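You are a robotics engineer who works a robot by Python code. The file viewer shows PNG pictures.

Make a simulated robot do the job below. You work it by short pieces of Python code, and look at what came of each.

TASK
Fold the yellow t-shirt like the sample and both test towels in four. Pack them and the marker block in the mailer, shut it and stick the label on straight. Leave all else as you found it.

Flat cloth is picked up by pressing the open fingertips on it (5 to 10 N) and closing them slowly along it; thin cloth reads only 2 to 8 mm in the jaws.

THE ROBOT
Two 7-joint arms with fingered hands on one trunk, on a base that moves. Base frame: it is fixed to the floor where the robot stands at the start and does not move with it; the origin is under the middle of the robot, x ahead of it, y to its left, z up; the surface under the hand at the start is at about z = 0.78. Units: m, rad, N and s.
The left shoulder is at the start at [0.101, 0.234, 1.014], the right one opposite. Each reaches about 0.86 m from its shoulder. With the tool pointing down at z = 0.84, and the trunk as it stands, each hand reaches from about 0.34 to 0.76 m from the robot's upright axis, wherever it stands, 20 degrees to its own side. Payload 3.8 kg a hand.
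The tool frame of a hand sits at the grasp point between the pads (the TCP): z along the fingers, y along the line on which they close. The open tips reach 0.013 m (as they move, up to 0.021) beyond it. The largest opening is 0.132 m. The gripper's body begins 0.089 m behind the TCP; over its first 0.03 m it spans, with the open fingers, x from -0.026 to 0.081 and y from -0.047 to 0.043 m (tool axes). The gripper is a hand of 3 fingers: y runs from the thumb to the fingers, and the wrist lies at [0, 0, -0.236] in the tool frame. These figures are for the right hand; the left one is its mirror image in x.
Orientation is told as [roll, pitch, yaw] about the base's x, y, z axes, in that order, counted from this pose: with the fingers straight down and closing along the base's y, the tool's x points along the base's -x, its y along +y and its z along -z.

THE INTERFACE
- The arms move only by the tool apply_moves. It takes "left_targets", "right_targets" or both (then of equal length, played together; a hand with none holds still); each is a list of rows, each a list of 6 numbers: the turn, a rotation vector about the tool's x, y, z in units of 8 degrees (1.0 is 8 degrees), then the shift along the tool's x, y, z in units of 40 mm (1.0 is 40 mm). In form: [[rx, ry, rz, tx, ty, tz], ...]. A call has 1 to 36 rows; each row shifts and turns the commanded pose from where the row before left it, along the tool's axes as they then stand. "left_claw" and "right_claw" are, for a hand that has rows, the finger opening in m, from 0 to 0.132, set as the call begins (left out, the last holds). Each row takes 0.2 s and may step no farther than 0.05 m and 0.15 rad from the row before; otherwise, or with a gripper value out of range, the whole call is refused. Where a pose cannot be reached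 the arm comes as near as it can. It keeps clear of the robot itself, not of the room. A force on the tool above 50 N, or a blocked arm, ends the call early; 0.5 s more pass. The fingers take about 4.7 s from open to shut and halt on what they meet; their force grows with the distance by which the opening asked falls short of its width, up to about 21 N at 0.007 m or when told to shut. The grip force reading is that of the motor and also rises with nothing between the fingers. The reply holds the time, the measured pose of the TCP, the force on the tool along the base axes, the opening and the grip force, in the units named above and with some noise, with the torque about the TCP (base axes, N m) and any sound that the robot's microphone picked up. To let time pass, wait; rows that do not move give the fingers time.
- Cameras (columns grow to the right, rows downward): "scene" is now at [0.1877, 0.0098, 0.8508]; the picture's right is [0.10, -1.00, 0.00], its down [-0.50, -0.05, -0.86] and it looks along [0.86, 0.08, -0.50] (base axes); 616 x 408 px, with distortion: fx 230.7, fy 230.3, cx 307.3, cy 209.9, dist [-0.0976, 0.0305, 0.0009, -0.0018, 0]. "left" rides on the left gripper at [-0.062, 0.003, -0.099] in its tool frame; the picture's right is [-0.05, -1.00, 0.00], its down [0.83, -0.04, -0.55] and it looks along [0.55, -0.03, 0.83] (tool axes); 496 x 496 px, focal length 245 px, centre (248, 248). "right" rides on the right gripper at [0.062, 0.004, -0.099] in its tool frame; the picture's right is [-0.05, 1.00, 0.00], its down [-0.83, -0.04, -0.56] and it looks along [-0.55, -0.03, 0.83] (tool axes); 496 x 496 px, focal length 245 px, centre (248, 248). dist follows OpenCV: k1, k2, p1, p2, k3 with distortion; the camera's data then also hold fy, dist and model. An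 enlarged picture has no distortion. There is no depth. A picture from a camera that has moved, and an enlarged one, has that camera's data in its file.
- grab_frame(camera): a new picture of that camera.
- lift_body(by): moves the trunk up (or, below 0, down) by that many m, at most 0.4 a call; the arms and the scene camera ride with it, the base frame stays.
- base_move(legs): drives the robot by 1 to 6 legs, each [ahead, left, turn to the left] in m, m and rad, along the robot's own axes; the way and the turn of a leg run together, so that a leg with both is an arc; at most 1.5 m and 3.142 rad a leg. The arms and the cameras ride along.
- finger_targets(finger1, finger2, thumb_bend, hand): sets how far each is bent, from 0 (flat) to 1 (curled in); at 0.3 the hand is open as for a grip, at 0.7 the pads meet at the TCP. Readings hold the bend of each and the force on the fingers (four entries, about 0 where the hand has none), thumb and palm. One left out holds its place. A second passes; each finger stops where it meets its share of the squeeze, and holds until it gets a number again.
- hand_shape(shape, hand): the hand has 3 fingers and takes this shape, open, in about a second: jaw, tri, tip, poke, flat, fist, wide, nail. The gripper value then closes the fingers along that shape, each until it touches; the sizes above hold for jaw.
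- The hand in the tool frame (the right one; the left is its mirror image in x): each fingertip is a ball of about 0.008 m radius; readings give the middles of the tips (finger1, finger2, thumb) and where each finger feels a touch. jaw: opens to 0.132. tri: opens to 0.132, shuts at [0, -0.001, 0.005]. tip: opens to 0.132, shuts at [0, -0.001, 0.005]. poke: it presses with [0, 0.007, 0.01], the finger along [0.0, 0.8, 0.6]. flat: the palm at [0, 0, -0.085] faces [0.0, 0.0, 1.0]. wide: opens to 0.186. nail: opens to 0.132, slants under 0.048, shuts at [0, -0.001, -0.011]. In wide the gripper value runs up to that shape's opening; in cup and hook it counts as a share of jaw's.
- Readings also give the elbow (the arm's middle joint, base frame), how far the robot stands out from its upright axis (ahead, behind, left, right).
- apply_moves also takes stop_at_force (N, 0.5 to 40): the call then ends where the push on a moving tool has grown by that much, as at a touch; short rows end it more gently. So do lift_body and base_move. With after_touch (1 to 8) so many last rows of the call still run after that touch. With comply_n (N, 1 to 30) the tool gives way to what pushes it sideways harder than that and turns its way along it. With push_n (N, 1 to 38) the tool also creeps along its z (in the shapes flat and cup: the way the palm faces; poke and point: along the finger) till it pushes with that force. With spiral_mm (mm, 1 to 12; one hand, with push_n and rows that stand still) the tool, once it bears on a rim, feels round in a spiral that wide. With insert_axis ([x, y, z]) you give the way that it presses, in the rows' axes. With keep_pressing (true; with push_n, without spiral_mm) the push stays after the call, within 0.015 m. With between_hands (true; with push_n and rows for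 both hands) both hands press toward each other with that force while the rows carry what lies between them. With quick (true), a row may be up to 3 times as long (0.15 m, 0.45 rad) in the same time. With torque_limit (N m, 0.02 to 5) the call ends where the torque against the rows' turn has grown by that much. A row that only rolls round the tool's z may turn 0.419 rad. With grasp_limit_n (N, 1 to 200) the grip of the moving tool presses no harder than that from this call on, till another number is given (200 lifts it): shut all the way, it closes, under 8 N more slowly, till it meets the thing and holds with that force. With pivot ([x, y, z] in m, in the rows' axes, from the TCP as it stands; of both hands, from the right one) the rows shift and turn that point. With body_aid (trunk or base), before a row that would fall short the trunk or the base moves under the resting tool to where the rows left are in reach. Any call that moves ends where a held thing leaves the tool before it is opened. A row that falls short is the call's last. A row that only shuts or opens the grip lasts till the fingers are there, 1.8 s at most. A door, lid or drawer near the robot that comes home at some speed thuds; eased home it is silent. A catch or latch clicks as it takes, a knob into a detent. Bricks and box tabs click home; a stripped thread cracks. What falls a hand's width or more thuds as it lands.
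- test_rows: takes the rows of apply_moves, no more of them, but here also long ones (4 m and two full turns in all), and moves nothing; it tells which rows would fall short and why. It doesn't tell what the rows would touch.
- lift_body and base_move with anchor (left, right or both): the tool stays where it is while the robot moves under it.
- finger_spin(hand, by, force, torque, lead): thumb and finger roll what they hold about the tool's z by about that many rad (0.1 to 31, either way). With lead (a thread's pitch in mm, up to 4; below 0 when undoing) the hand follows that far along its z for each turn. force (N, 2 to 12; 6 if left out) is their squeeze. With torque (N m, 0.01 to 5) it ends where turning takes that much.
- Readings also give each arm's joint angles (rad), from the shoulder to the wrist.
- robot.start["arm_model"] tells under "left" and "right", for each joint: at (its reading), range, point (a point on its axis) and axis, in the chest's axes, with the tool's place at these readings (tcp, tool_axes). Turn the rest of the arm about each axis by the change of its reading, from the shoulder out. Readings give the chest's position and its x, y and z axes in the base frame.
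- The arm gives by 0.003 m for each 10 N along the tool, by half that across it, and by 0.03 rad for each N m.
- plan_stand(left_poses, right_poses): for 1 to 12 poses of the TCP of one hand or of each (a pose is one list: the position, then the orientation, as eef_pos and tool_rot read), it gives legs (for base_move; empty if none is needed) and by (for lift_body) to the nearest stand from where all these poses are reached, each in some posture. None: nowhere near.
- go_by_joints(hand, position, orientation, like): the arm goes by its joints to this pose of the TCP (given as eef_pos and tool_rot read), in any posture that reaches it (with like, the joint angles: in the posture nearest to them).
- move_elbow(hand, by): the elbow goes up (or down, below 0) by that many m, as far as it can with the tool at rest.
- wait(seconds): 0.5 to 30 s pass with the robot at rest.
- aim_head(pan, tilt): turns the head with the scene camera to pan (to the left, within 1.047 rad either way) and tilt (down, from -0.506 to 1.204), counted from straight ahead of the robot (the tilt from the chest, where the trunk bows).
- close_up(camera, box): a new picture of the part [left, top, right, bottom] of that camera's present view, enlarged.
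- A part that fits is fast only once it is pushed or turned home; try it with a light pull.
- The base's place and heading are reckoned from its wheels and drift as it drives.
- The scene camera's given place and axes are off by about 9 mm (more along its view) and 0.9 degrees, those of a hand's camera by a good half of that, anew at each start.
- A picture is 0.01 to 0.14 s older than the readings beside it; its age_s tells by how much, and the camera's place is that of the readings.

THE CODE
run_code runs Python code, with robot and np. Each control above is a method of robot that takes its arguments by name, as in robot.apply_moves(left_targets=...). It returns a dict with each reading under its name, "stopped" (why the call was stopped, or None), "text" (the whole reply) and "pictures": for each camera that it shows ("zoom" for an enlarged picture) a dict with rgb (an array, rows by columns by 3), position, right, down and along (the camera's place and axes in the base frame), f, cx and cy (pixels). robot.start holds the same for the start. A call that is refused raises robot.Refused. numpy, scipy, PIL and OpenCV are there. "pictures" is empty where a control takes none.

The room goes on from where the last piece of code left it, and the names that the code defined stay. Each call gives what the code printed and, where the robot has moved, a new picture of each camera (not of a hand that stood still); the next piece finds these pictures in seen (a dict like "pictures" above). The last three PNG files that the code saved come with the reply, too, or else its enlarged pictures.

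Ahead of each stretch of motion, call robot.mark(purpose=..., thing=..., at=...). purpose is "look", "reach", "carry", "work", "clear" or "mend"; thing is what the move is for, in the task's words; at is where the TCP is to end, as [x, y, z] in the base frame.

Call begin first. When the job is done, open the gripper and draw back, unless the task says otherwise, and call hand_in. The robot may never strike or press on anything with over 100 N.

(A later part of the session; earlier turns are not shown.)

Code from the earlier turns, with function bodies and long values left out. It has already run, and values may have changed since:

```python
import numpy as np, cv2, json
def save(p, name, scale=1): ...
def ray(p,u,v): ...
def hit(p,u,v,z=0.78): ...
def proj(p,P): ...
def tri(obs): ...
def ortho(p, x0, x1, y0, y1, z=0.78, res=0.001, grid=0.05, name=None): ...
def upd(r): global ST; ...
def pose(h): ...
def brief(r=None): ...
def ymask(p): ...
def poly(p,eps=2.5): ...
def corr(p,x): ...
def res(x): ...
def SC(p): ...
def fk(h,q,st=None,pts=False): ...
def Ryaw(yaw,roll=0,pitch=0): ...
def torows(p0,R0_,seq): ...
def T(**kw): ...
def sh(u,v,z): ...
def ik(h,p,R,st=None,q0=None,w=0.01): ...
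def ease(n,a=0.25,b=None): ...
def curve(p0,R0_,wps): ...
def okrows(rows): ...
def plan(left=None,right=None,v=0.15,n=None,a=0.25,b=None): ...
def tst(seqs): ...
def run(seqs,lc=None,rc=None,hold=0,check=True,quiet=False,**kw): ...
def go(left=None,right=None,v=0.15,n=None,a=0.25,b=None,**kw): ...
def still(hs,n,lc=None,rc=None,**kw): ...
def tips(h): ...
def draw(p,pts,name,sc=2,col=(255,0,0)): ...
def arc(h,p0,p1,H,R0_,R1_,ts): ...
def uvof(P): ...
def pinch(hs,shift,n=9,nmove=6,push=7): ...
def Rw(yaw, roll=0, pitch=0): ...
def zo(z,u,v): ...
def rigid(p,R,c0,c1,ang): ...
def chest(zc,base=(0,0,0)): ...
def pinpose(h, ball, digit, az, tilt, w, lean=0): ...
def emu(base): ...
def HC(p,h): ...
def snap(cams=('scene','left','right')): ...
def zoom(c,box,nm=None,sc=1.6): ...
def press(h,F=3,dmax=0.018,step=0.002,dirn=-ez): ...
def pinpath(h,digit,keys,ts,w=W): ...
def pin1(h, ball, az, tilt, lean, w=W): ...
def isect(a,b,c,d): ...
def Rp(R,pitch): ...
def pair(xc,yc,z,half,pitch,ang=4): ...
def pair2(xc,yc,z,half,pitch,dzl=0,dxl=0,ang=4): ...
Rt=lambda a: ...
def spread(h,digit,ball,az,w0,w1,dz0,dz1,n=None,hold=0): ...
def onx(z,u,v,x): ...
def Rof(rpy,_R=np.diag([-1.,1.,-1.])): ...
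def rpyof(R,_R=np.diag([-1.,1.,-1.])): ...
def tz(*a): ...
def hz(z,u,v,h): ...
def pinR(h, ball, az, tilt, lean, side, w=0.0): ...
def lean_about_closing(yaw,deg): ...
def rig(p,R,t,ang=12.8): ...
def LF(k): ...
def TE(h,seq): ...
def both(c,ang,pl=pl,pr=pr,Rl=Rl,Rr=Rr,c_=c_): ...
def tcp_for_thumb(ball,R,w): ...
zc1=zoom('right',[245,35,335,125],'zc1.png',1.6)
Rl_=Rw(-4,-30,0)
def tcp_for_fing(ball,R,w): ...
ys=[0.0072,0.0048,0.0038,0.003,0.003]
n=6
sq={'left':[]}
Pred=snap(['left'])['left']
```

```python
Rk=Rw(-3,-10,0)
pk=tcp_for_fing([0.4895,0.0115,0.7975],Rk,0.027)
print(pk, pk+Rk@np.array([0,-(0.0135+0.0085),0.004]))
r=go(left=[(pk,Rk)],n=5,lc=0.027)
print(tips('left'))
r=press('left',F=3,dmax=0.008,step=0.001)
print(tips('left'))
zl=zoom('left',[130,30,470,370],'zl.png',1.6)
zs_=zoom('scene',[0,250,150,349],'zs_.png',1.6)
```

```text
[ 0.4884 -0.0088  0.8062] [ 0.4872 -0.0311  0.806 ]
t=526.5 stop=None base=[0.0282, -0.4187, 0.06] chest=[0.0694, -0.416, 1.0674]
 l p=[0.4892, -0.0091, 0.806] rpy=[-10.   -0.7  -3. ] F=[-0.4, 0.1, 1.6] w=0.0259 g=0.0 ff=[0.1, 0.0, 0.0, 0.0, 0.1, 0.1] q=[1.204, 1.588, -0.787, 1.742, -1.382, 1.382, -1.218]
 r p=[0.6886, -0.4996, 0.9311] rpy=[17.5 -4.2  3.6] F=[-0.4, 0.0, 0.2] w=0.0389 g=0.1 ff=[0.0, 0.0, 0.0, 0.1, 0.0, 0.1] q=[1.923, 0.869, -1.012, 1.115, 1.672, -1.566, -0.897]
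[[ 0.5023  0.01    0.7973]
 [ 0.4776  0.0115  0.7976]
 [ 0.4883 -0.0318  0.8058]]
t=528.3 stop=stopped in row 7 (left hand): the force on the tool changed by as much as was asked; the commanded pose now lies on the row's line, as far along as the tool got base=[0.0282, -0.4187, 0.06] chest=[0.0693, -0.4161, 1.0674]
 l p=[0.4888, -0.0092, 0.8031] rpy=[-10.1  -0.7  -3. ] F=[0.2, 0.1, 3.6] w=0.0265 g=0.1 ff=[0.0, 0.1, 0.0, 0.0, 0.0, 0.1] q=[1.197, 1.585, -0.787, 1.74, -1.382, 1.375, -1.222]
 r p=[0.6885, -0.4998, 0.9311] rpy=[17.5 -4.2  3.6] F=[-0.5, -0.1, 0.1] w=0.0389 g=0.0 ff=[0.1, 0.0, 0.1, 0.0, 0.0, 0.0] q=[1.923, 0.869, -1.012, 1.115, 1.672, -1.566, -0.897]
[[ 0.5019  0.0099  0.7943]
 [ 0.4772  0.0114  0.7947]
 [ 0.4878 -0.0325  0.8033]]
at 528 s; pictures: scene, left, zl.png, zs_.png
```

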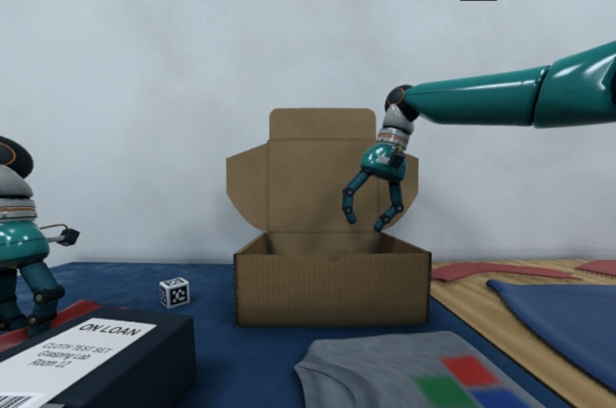

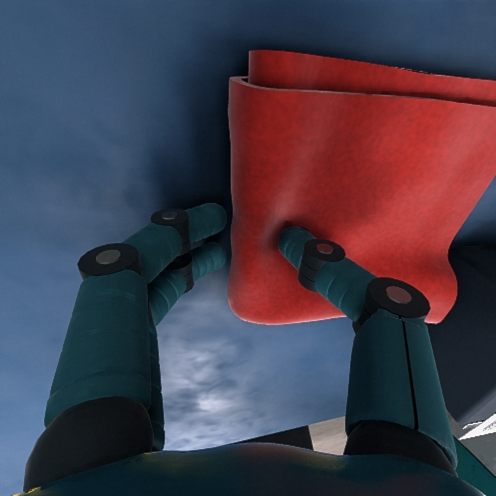

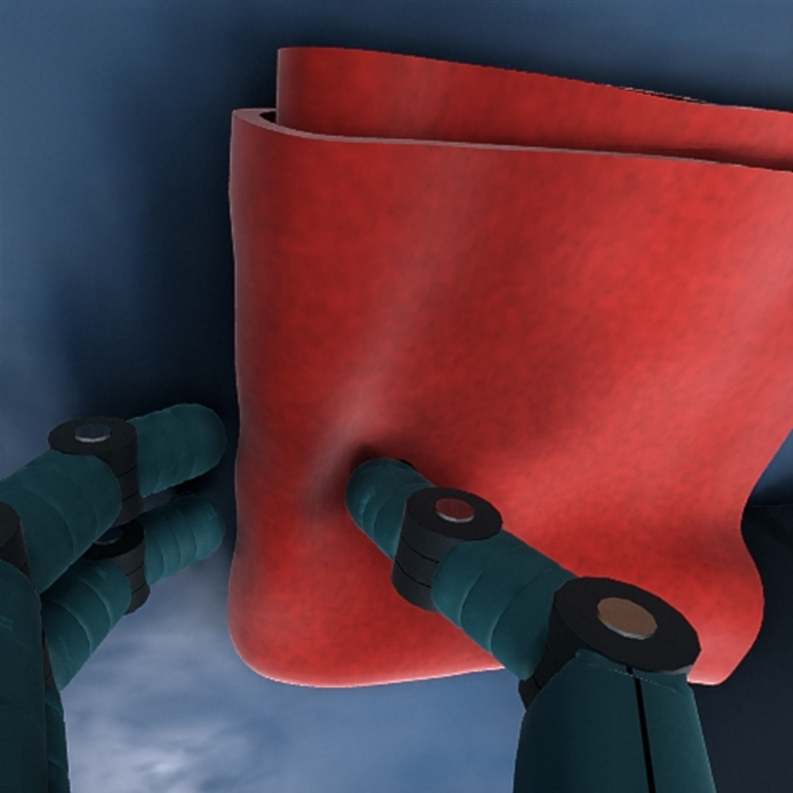

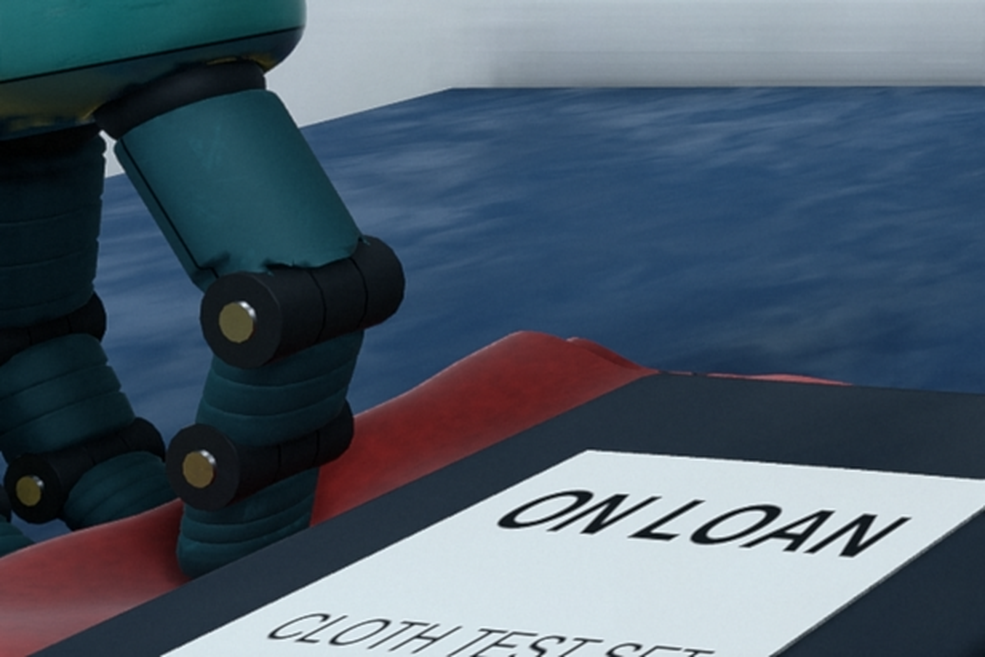

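```python
ball=np.array([0.4878,-0.0325,0.8017])
sq={'left':[]}
for k,tl in enumerate([12,11,6,1,0]):
    w=max(0.007,0.0265-0.0055*(k+1)); Rk=Rw(-3,-tl,0)
    sq['left'].append((tcp_for_thumb(ball,Rk,w),Rk))
for a in sq['left']: print(a[0].round(4))
r=run(sq,lc=0.0,hold=3)
print(tips('left'))
zl=zoom('left',[130,30,470,370],'zl.png',1.6)
zs_=zoom('scene',[0,250,150,349],'zs_.png',1.6)
```

```text
[ 0.4888 -0.0131  0.8017]
[ 0.4887 -0.0158  0.8025]
[ 0.4885 -0.0187  0.8043]
[ 0.4884 -0.0204  0.8055]
[ 0.4884 -0.0205  0.8057]
t=530.4 stop=None base=[0.0282, -0.4187, 0.06] chest=[0.0692, -0.4163, 1.0675]
 l p=[0.4885, -0.0206, 0.8067] rpy=[ 0.2 -0.2 -2.9] F=[-0.6, -0.3, 6.2] w=0.0043 g=21.5 ff=[0.0, 0.0, 0.1, 0.1, 0.0, 0.0] q=[1.286, 1.531, -0.829, 1.848, -1.578, 1.492, -1.025]
 r p=[0.6883, -0.4999, 0.9312] rpy=[17.5 -4.2  3.6] F=[-0.5, 0.1, 0.1] w=0.0389 g=0.1 ff=[0.0, 0.0, 0.0, 0.1, 0.1, 0.0] q=[1.923, 0.869, -1.012, 1.115, 1.672, -1.566, -0.897]
[[ 0.501  -0.0139  0.8025]
 [ 0.4767 -0.0126  0.8016]
 [ 0.4875 -0.034   0.8028]]
at 530 s; pictures: scene, left, zl.png, zs_.png
```

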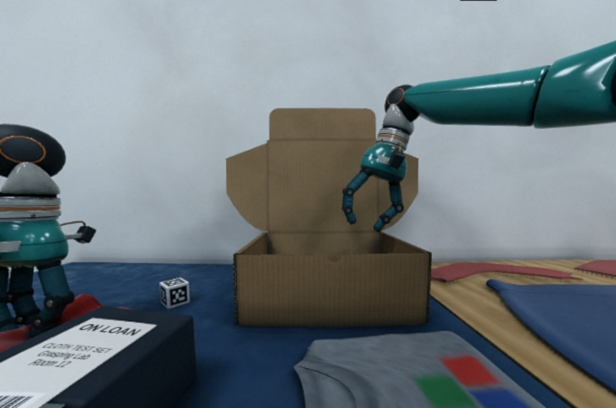

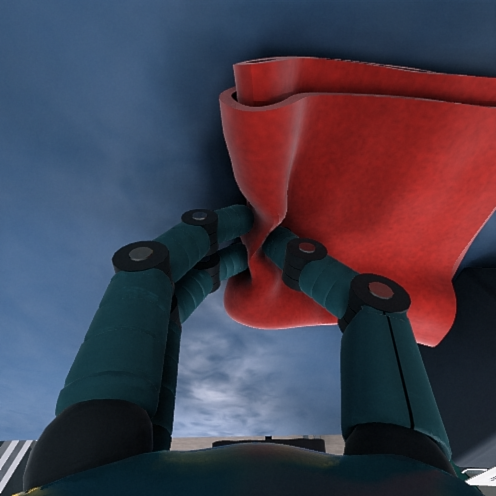

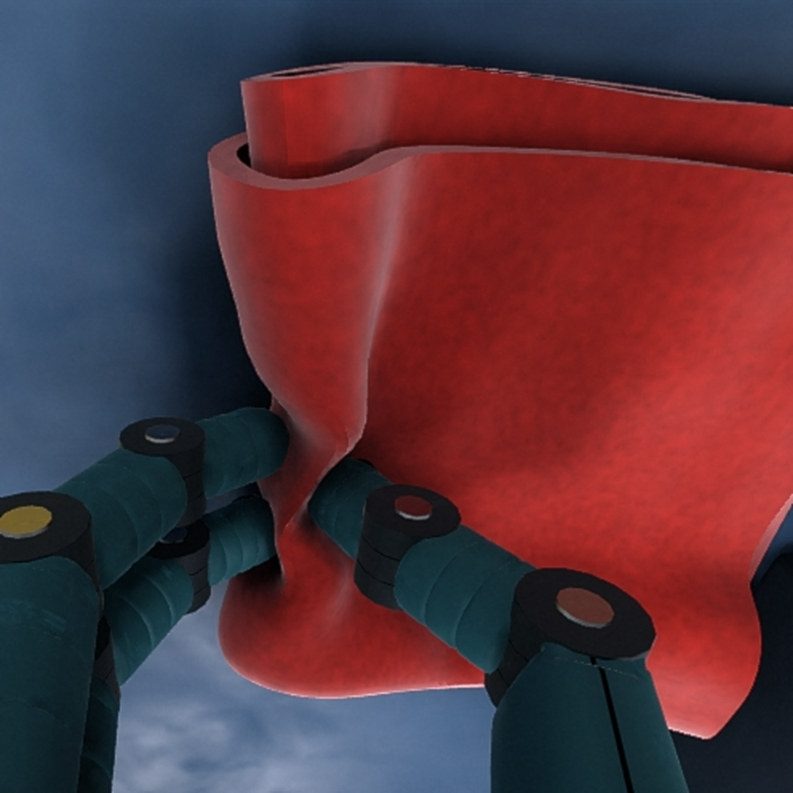

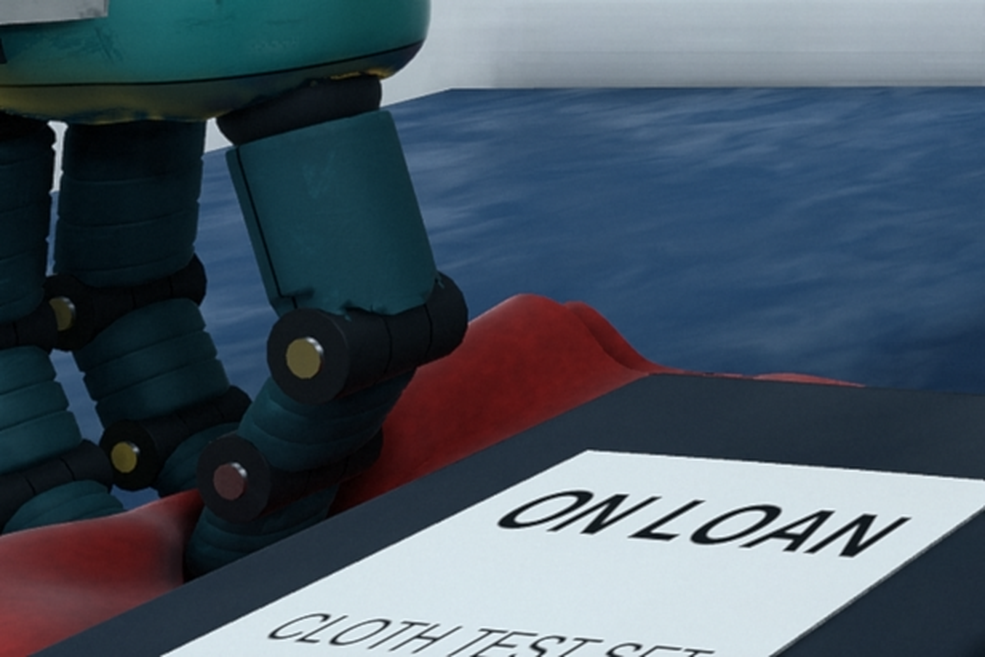

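```python
robot.mark(purpose='carry',thing='red test towel',at=[0.69,-0.385,0.86])
r=go(left=[(np.array([0.491,-0.028,0.84]),Rw(-3,-6,0)),(np.array([0.498,-0.055,0.89]),Rw(-2,-16,0))],n=7,b=0.3)
print(tips('left'))
zl=zoom('left',[130,30,470,370],'zl.png',1.6)
zs_=zoom('scene',[0,200,220,346],'zs_.png',1.6)
```

```text
t=532.3 stop=None base=[0.0282, -0.4187, 0.06] chest=[0.0695, -0.416, 1.0674]
 l p=[0.4978, -0.0554, 0.8882] rpy=[-16.   -0.2  -2. ] F=[-0.4, -0.4, 0.2] w=0.0038 g=20.4 ff=[0.0, 0.0, 0.1, 0.0, 0.0, 0.0] q=[1.342, 1.56, -0.696, 1.737, -1.248, 1.546, -1.114]
 r p=[0.6887, -0.4997, 0.9311] rpy=[17.5 -4.2  3.6] F=[-0.3, -0.1, 0.2] w=0.0389 g=0.0 ff=[0.1, 0.0, 0.0, 0.0, 0.0, 0.1] q=[1.923, 0.869, -1.012, 1.115, 1.672, -1.566, -0.897]
[[ 0.5098 -0.0521  0.8815]
 [ 0.4862 -0.0511  0.8815]
 [ 0.497  -0.0693  0.8881]]
at 532 s; pictures: scene, left, zl.png, zs_.png
```

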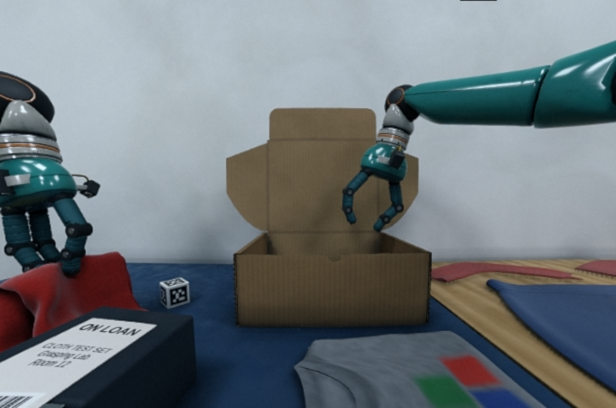

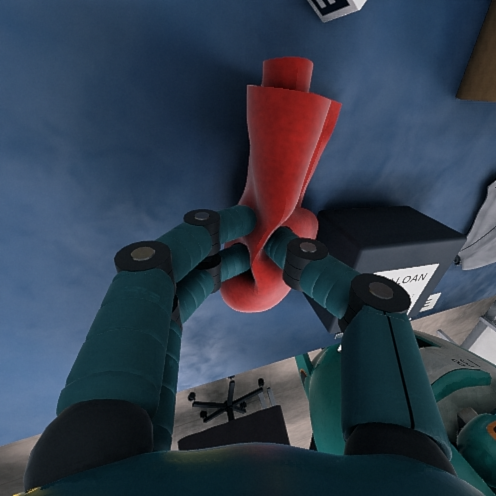

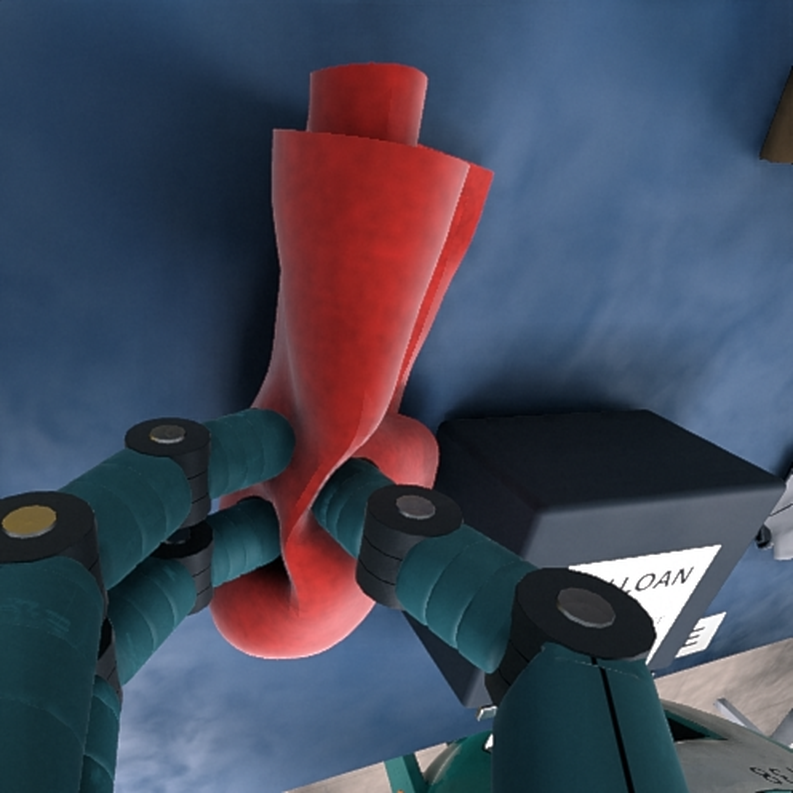

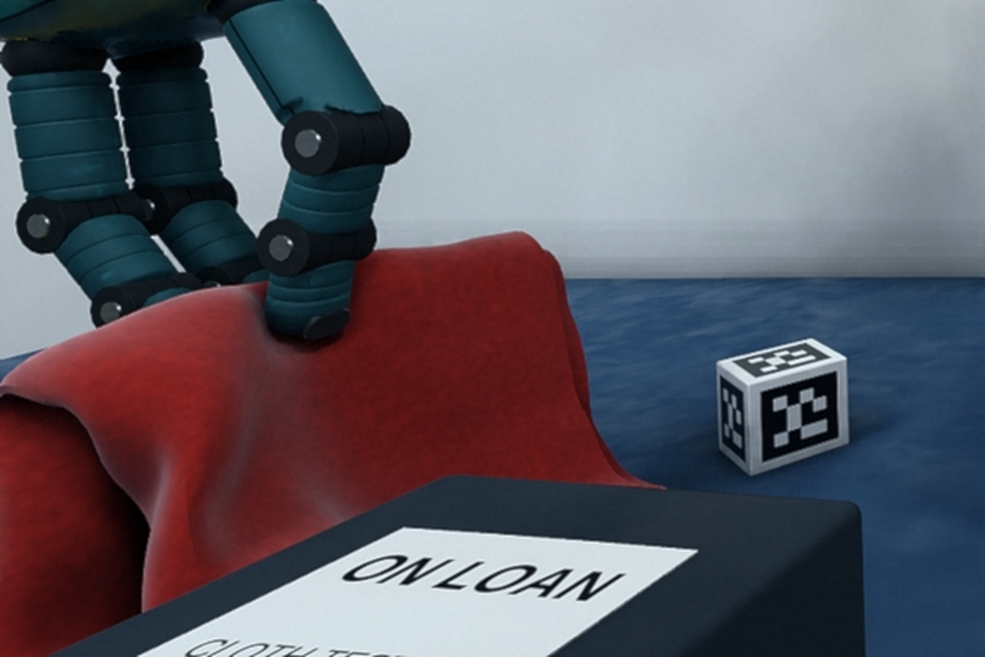

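```python
wl=[(np.array([0.515,-0.08,0.955]),Rw(0,-24,0)),(np.array([0.56,-0.15,1.03]),Rw(2,-30,0)),(np.array([0.615,-0.225,1.065]),Rw(4,-33,-2))]
wr=[(np.array([0.682,-0.53,0.975]),Rw(4,28,-3)),(np.array([0.66,-0.625,1.0]),Rw(4,45,-5))]
print(T(left=wl,right=wr))
r=go(left=wl,right=wr,n=13)
zl=zoom('left',[130,30,470,370],'zl.png',1.6)
zs_=zoom('scene',[120,100,330,270],'zs_.png',1.6)
zr=zoom('right',[150,0,496,346],'zr.png',1.6)
```

```text
Traceback (most recent call last):
  File "code219", line 3, in <module>
    print(T(left=wl,right=wr))
          ~^^^^^^^^^^^^^^^^^^
  File "code8", line 14, in T
    r=robot.test_rows(**a);return r['text']
Refused: give rows for one hand, or as many for the one as for the other
at 532 s; pictures: none, as the robot has not moved
```

```python
r=go(left=wl,right=wr,n=13)
zl=zoom('left',[130,30,470,370],'zl.png',1.6)
zs_=zoom('scene',[120,100,330,270],'zs_.png',1.6)
zr=zoom('right',[150,0,496,346],'zr.png',1.6)
```

```text
t=535.3 stop=None base=[0.0282, -0.4187, 0.06] chest=[0.0695, -0.4162, 1.0668]
 l p=[0.615, -0.2256, 1.0648] rpy=[-33.    0.1   3.4] F=[0.0, -0.5, -0.1] w=0.0036 g=21.0 ff=[0.1, 0.0, 0.0, 0.1, 0.0, 0.1] q=[1.937, 1.054, -0.749, 1.19, -1.21, 1.749, -0.833]
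 r p=[0.6591, -0.6247, 1.0006] rpy=[44.7 -7.8  2.6] F=[-0.2, 0.2, 0.0] w=0.0389 g=0.0 ff=[0.1, 0.0, 0.0, 0.1, 0.0, 0.1] q=[1.627, 1.244, -0.665, 1.21, 2.087, -1.525, -1.196]
at 537 s; pictures: scene, right, left, zl.png, zs_.png, zr.png
```

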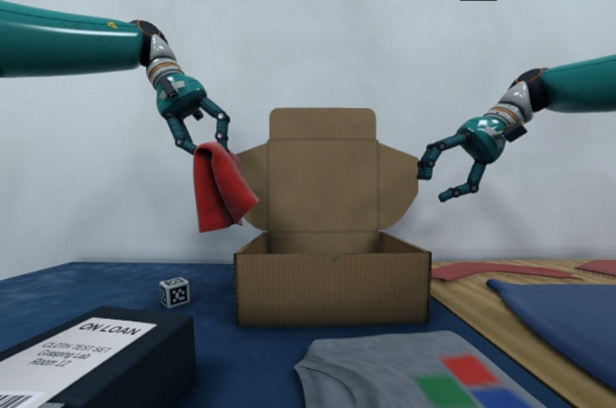

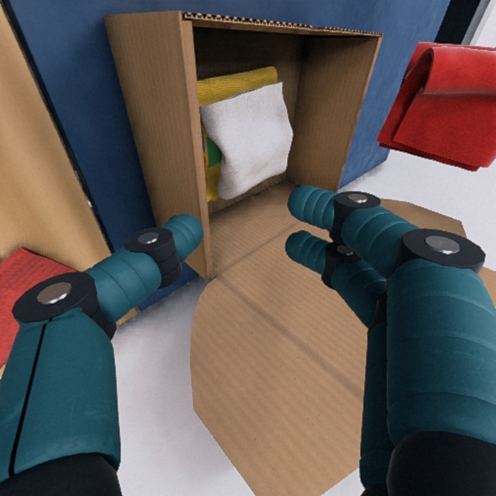

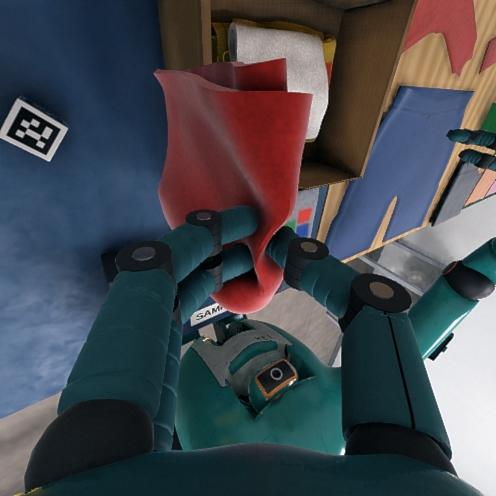

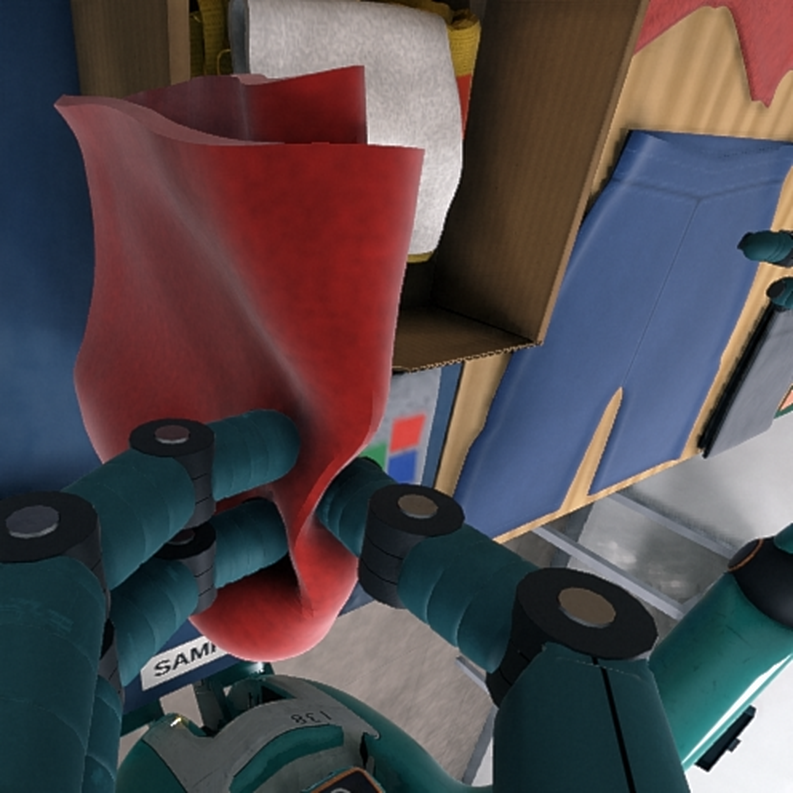

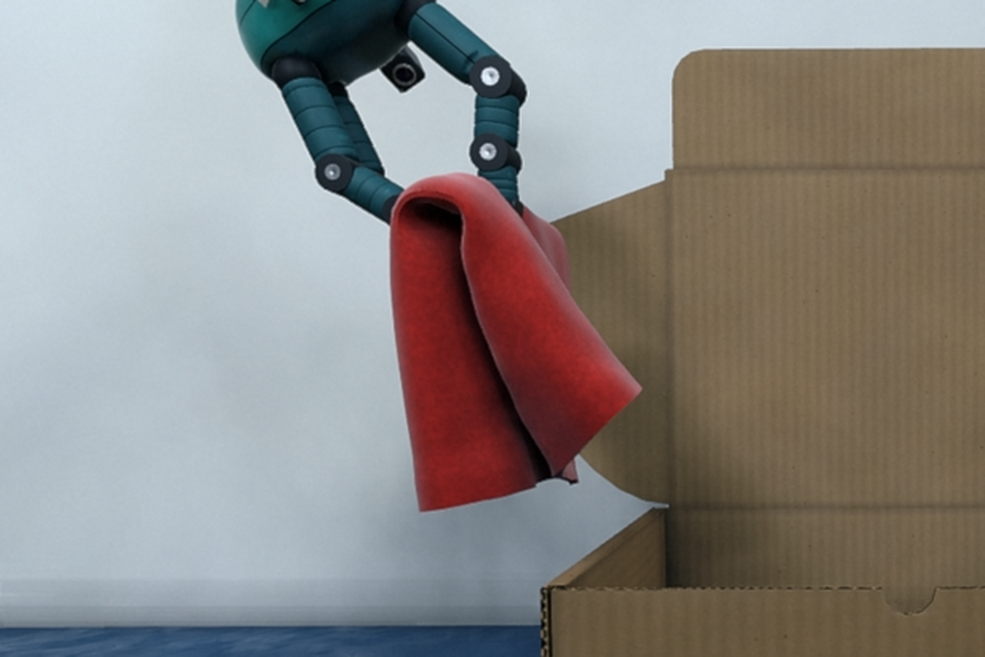

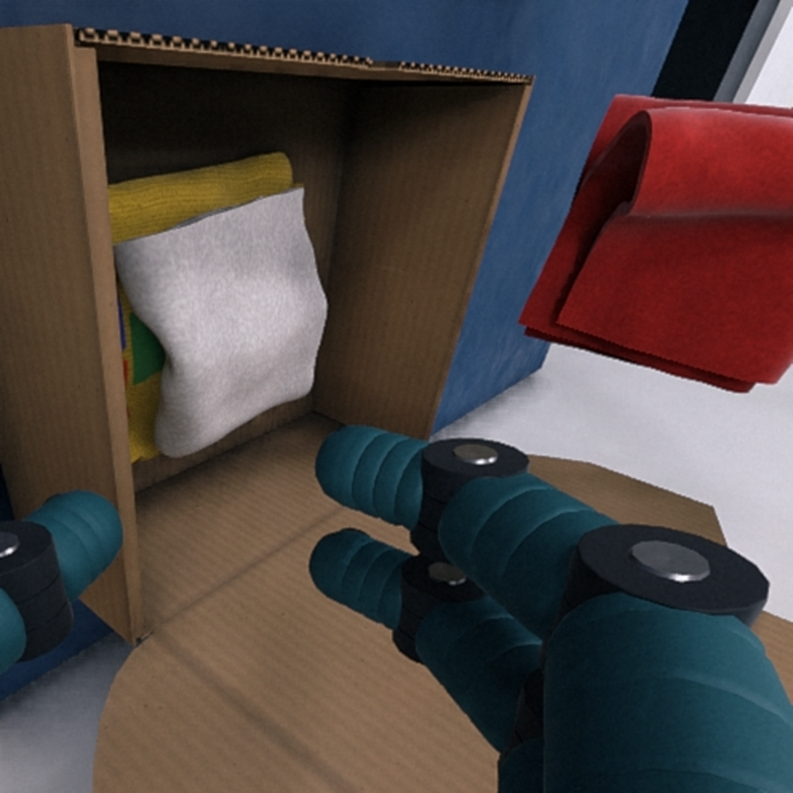

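```python
print('top near roll',tz((zs_,641,390),(zr,648,112)))
print('bottom near roll',tz((zs_,420,511),(zr,616,96)))
print('far corner low',tz((zs_,575,483),(zr,520,322)))
print('far corner top',tz((zs_,552,475),(zr,557,324)))
print('roll far end',onx(zs_,550,225,0.68))
Pl=snap(['left'])['left']
zc2=zoom('left',[0,85,90,175],'zc2.png',1.6)
```

```text
top near roll (array([ 0.5684, -0.3232,  0.9712]), [5.4095817597677405, 5.809881825638756])
bottom near roll (array([ 0.556 , -0.2332,  0.9244]), [1.8831806582014559, 1.552792265951362])
far corner low (array([ 0.6781, -0.2539,  0.9238]), [0.24680358117403461, 0.2509454339834537])
far corner top (array([ 0.6771, -0.2393,  0.9355]), [8.191586241053677, 7.0944279263115675])
roll far end [ 0.68   -0.2416  1.0664]
at 537 s; pictures: zc2.png
```

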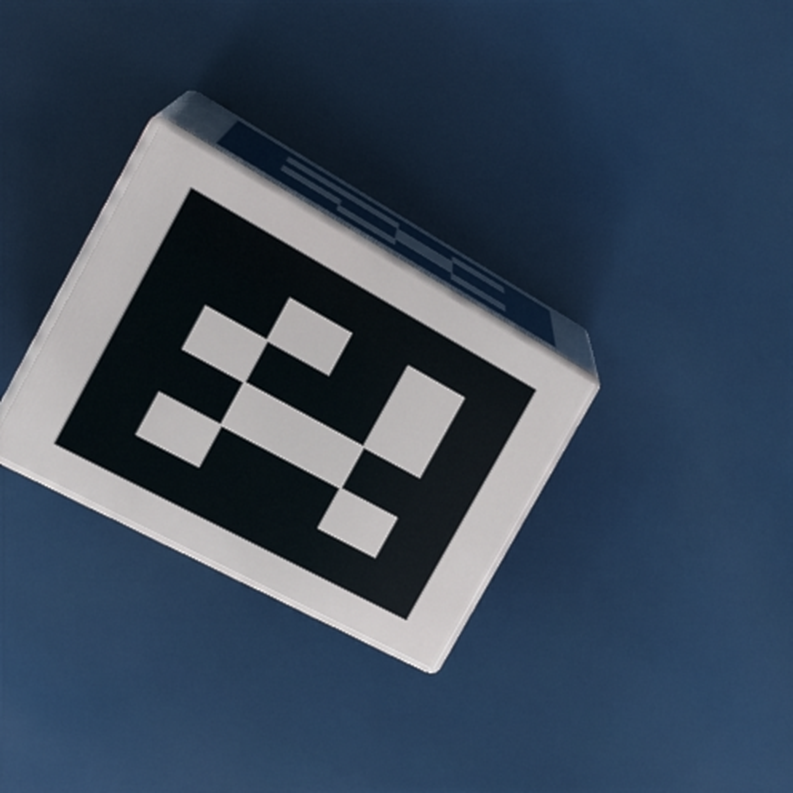

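```python
robot.mark(purpose='carry',thing='red test towel',at=[0.684,-0.372,0.862])
wl=[(np.array([0.668,-0.34,1.062]),Rw(5,-34,-3)),(np.array([0.687,-0.45,1.035]),Rw(5,-36,-3)),(np.array([0.689,-0.484,0.997]),Rw(5,-37,-3))]
s1=plan(left=wl,n=12,a=0.25,b=0.35)['left']
wl2=[(np.array([0.689,-0.465,0.973]),Rw(5,-38,-3)),(np.array([0.688,-0.43,0.953]),Rw(5,-38,-3)),(np.array([0.686,-0.40,0.926]),Rw(5,-37,-3))]
c_,L_=curve(*s1[-1],wl2)
sq={'left':list(s1)+list(c_(ease(8,0.2,0.3)))}
r=run(sq)
zl=zoom('left',[96,0,496,400],'zl.png',1.6)
zr=zoom('right',[160,10,400,250],'zr.png',1.6)
```

```text
t=541.8 stop=None base=[0.0282, -0.4187, 0.06] chest=[0.0694, -0.4162, 1.0669]
 l p=[0.6855, -0.3997, 0.9261] rpy=[-36.8   0.2   4.1] F=[-0.5, -0.3, -0.1] w=0.0036 g=21.2 ff=[0.0, 0.1, 0.0, 0.0, 0.1, 0.1] q=[1.881, 0.616, -0.885, 0.925, -1.375, 1.4, -0.881]
 r p=[0.6591, -0.6246, 1.0005] rpy=[44.6 -7.8  2.6] F=[-0.1, -0.1, 0.0] w=0.0389 g=0.0 ff=[0.0, 0.1, 0.0, 0.1, 0.0, 0.0] q=[1.627, 1.243, -0.665, 1.21, 2.087, -1.525, -1.196]
at 542 s; pictures: scene, left, zl.png, zr.png
```

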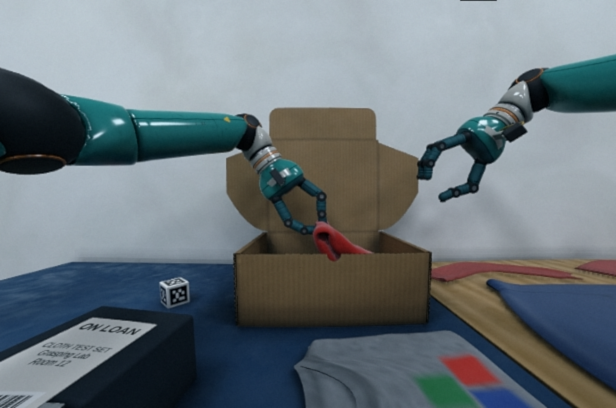

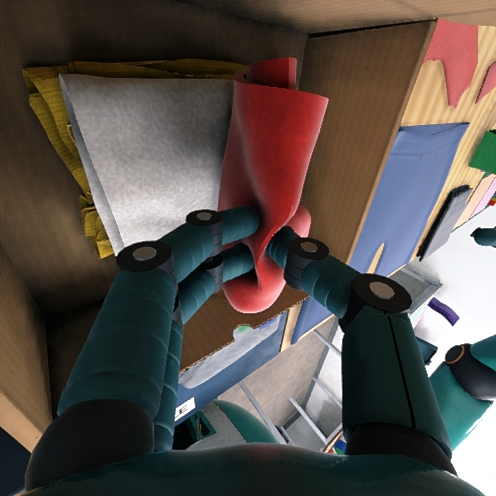

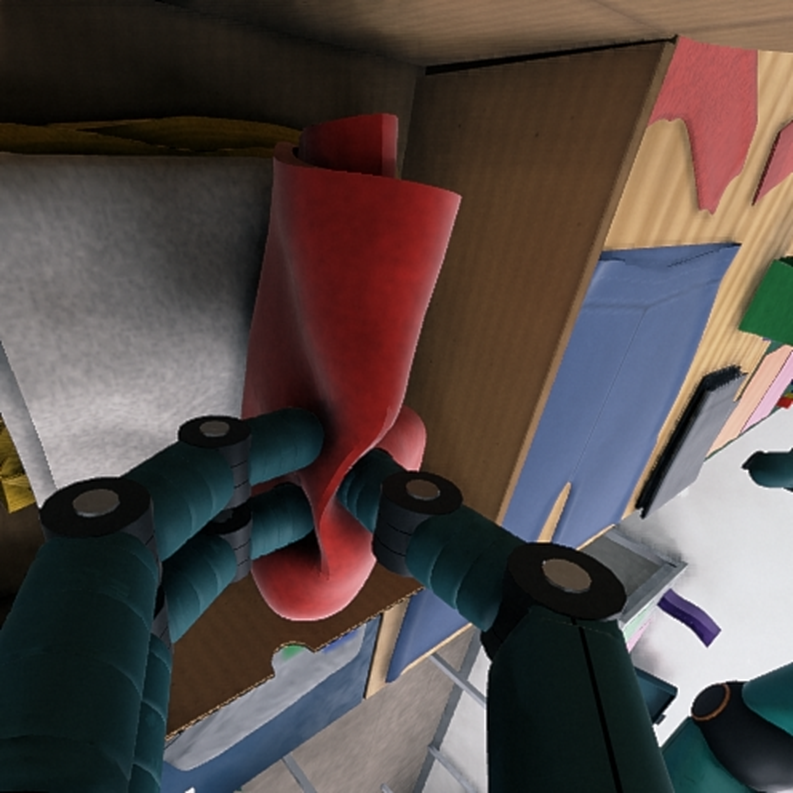

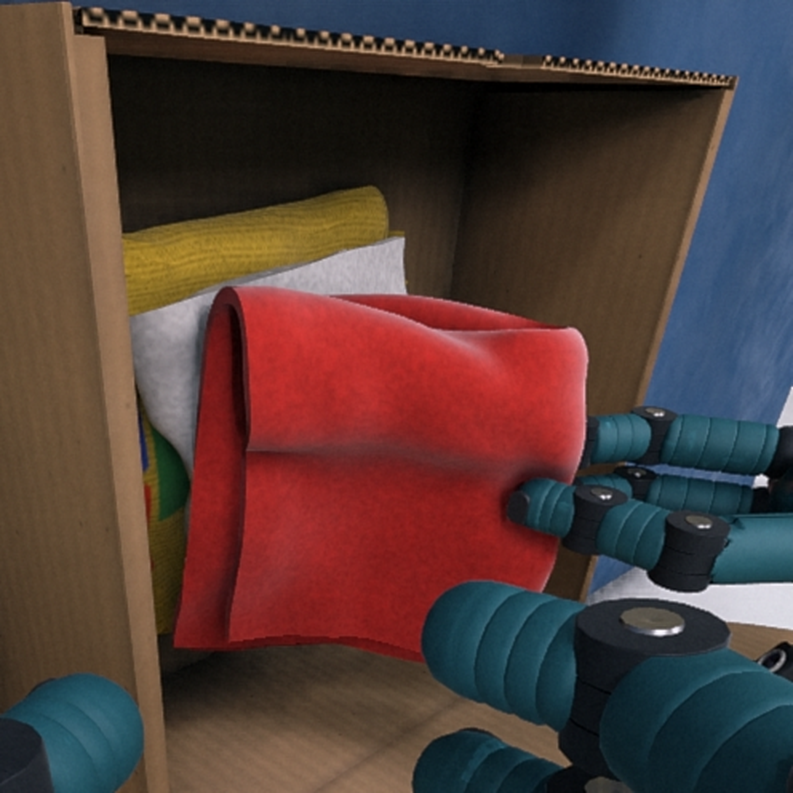

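```python
r=go(left=[(np.array([0.684,-0.377,0.90]),Rw(5,-37,-3)),(np.array([0.683,-0.367,0.877]),Rw(5,-36,-3)),(np.array([0.683,-0.366,0.856]),Rw(5,-35,-3))],n=7)
print(tips('left'))
zl=zoom('left',[96,0,496,400],'zl.png',1.6)
zr=zoom('right',[160,10,400,250],'zr.png',1.6)
```

```text
t=543.7 stop=None base=[0.0282, -0.4187, 0.06] chest=[0.0694, -0.416, 1.0669]
 l p=[0.6832, -0.3662, 0.8557] rpy=[-35.5  -0.2   3.7] F=[-0.3, -0.2, 0.5] w=0.0036 g=20.9 ff=[0.0, 0.1, 0.1, 0.0, 0.1, 0.0] q=[1.754, 0.661, -0.904, 0.979, -1.4, 1.339, -0.962]
 r p=[0.6591, -0.6244, 1.0006] rpy=[44.6 -7.8  2.6] F=[-0.1, 0.0, 0.0] w=0.0389 g=0.1 ff=[0.1, 0.0, 0.0, 0.0, 0.0, 0.0] q=[1.627, 1.243, -0.665, 1.21, 2.087, -1.525, -1.196]
[[ 0.6949 -0.3632  0.8497]
 [ 0.6715 -0.3657  0.8495]
 [ 0.6838 -0.3804  0.8606]]
at 544 s; pictures: scene, left, zl.png, zr.png
```

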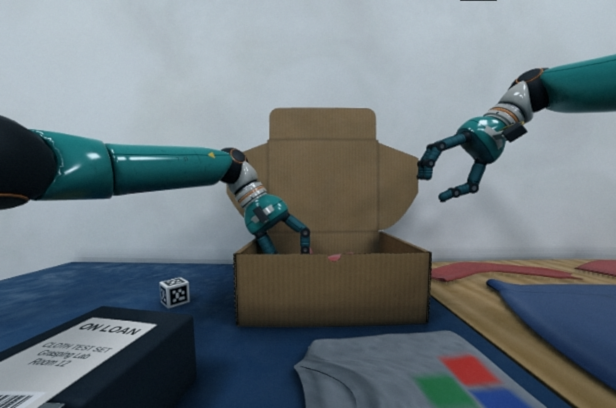

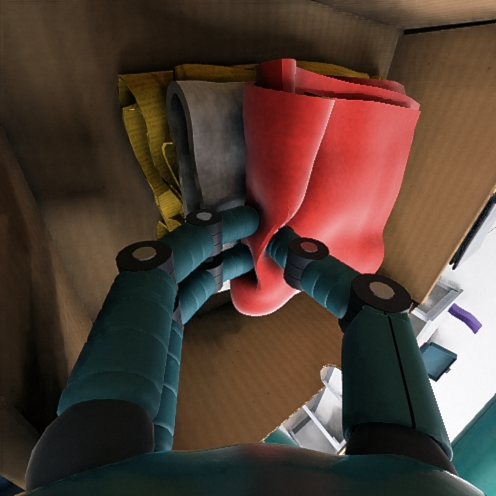

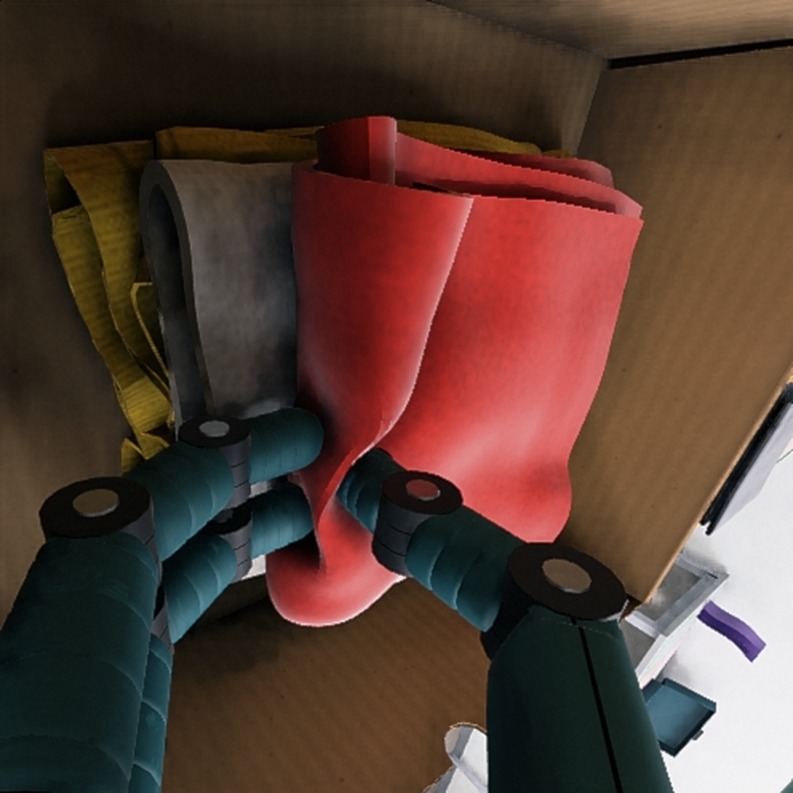

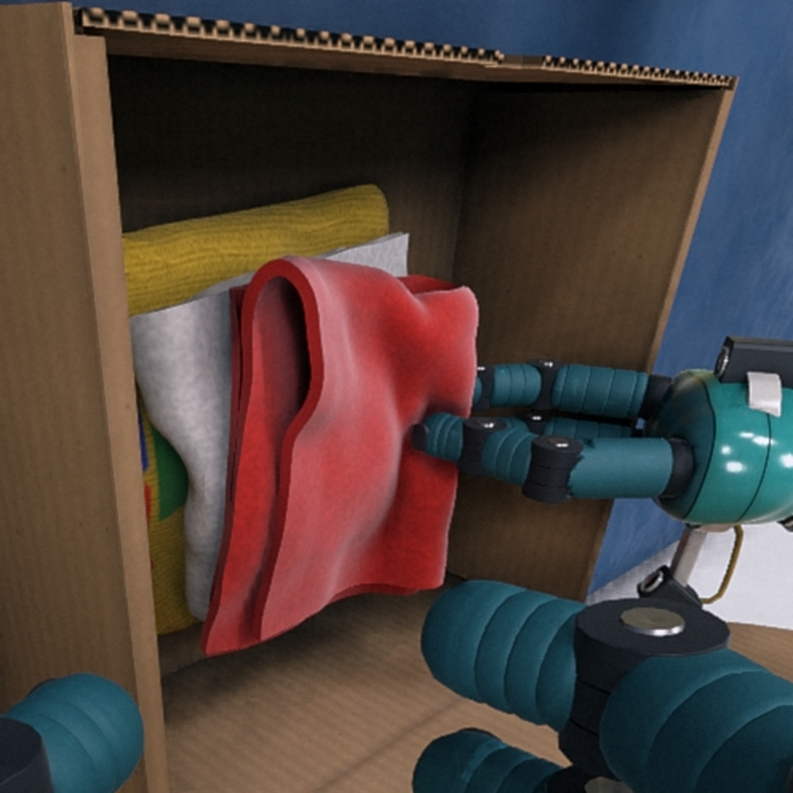

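```python
# top face corners
c2=[(155,115),(600,385),(435,673),(-22,452)]
c1=[(337,428),(498,125),(608,365),(462,635)]
for h in (0.818,0.821,0.826):
    print(h,[hz(zc2,u,v,h)[:2].round(4).tolist() for u,v in c2])
    print('  ',[hz(zc1,u,v,h)[:2].round(4).tolist() for u,v in c1])
print('bottom',[hz(zc1,u,v,0.781)[:2].round(4).tolist() for u,v in [(121,410),(261,127),(260,600)]])
print('bottom',[hz(zc2,u,v,0.781)[:2].round(4).tolist() for u,v in [(190,90),(587,327)]])
# black square corners
b2=[(191,188),(536,390),(407,619),(55,443)]
b1=[(372,424),(496,190),(581,372),(469,583)]
import itertools
for i,a in enumerate(b2):
    best=min(((tz((zc2,*a),(zc1,*b)),j) for j,b in enumerate(b1)),key=lambda t:sum(t[0][1])+1e4*abs(t[0][0][2]-0.82))
    print(i,best)
```

```text
0.818 [[0.6523, -0.133], [0.6285, -0.1647], [0.5973, -0.1415], [0.6205, -0.1096]]
   [[0.6304, -0.1628], [0.5987, -0.1391], [0.6224, -0.1077], [0.6544, -0.1312]]
0.821 [[0.6525, -0.1333], [0.6289, -0.1647], [0.598, -0.1417], [0.621, -0.1101]]
   [[0.6303, -0.1662], [0.599, -0.1428], [0.6224, -0.1118], [0.6539, -0.1351]]
0.826 [[0.6529, -0.1337], [0.6296, -0.1647], [0.5992, -0.1421], [0.6218, -0.1109]]
   [[0.6301, -0.1719], [0.5995, -0.149], [0.6223, -0.1188], [0.6532, -0.1415]]
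bottom [[0.6307, -0.1653], [0.599, -0.1427], [0.6539, -0.1337]]
bottom [[0.6524, -0.1333], [0.6298, -0.165]]
0 ((array([ 0.647 , -0.1343,  0.8205]), [5.923984776864399, 4.285071412444043]), 3)
1 ((array([ 0.629 , -0.1587,  0.8205]), [5.5111188144603895, 5.066047520135875]), 0)
2 ((array([ 0.6046, -0.1408,  0.8207]), [4.123054519155747, 4.140519431955908]), 1)
3 ((array([ 0.6226, -0.1163,  0.8202]), [5.368569370245287, 4.293142521557653]), 2)
at 544 s; pictures: none, as the robot has not moved
```

```python
robot.mark(purpose='clear',thing='red test towel',at=[0.68,-0.35,0.94])
s1=plan(left=[(np.array([0.683,-0.3645,0.859]),Rw(5,-21,-3))],n=5,a=0.2,b=0.0)['left']
c_,L_=curve(*s1[-1],[(np.array([0.683,-0.360,0.875]),Rw(5,-16,-3)),(np.array([0.682,-0.356,0.905]),Rw(3,-13,-3)),(np.array([0.676,-0.345,0.945]),Rw(-2,-10,-4))])
sq={'left':list(s1)+list(c_(ease(7,0.2,0.3)))}
r=run(sq,lc=0.032)
Pl=snap(['left'])['left']; save(Pl,'cur_left.png',2)
zr=zoom('right',[160,10,400,250],'zr.png',1.6)
ortho(Pl,0.54,0.82,-0.60,-0.26,0.80,res=0.0004,grid=0.02,name='o_box.png')
```

```text
t=546.7 stop=None base=[0.0282, -0.4187, 0.06] chest=[0.0694, -0.4161, 1.0668]
 l p=[0.6763, -0.3447, 0.9445] rpy=[-9.8 -4.2 -1.8] F=[-0.4, -0.3, 0.5] w=0.0321 g=0.1 ff=[0.1, 0.0, 0.0, 0.0, 0.0, 0.0] q=[2.073, 0.614, -1.087, 0.929, -1.553, 1.642, -0.887]
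 r p=[0.6591, -0.6245, 1.0005] rpy=[44.6 -7.8  2.6] F=[-0.2, 0.2, 0.1] w=0.0389 g=0.1 ff=[0.0, 0.0, 0.0, 0.0, 0.0, 0.0] q=[1.627, 1.243, -0.665, 1.21, 2.087, -1.525, -1.196]
at 547 s; pictures: scene, left, cur_left.png, zr.png, o_box.png
```

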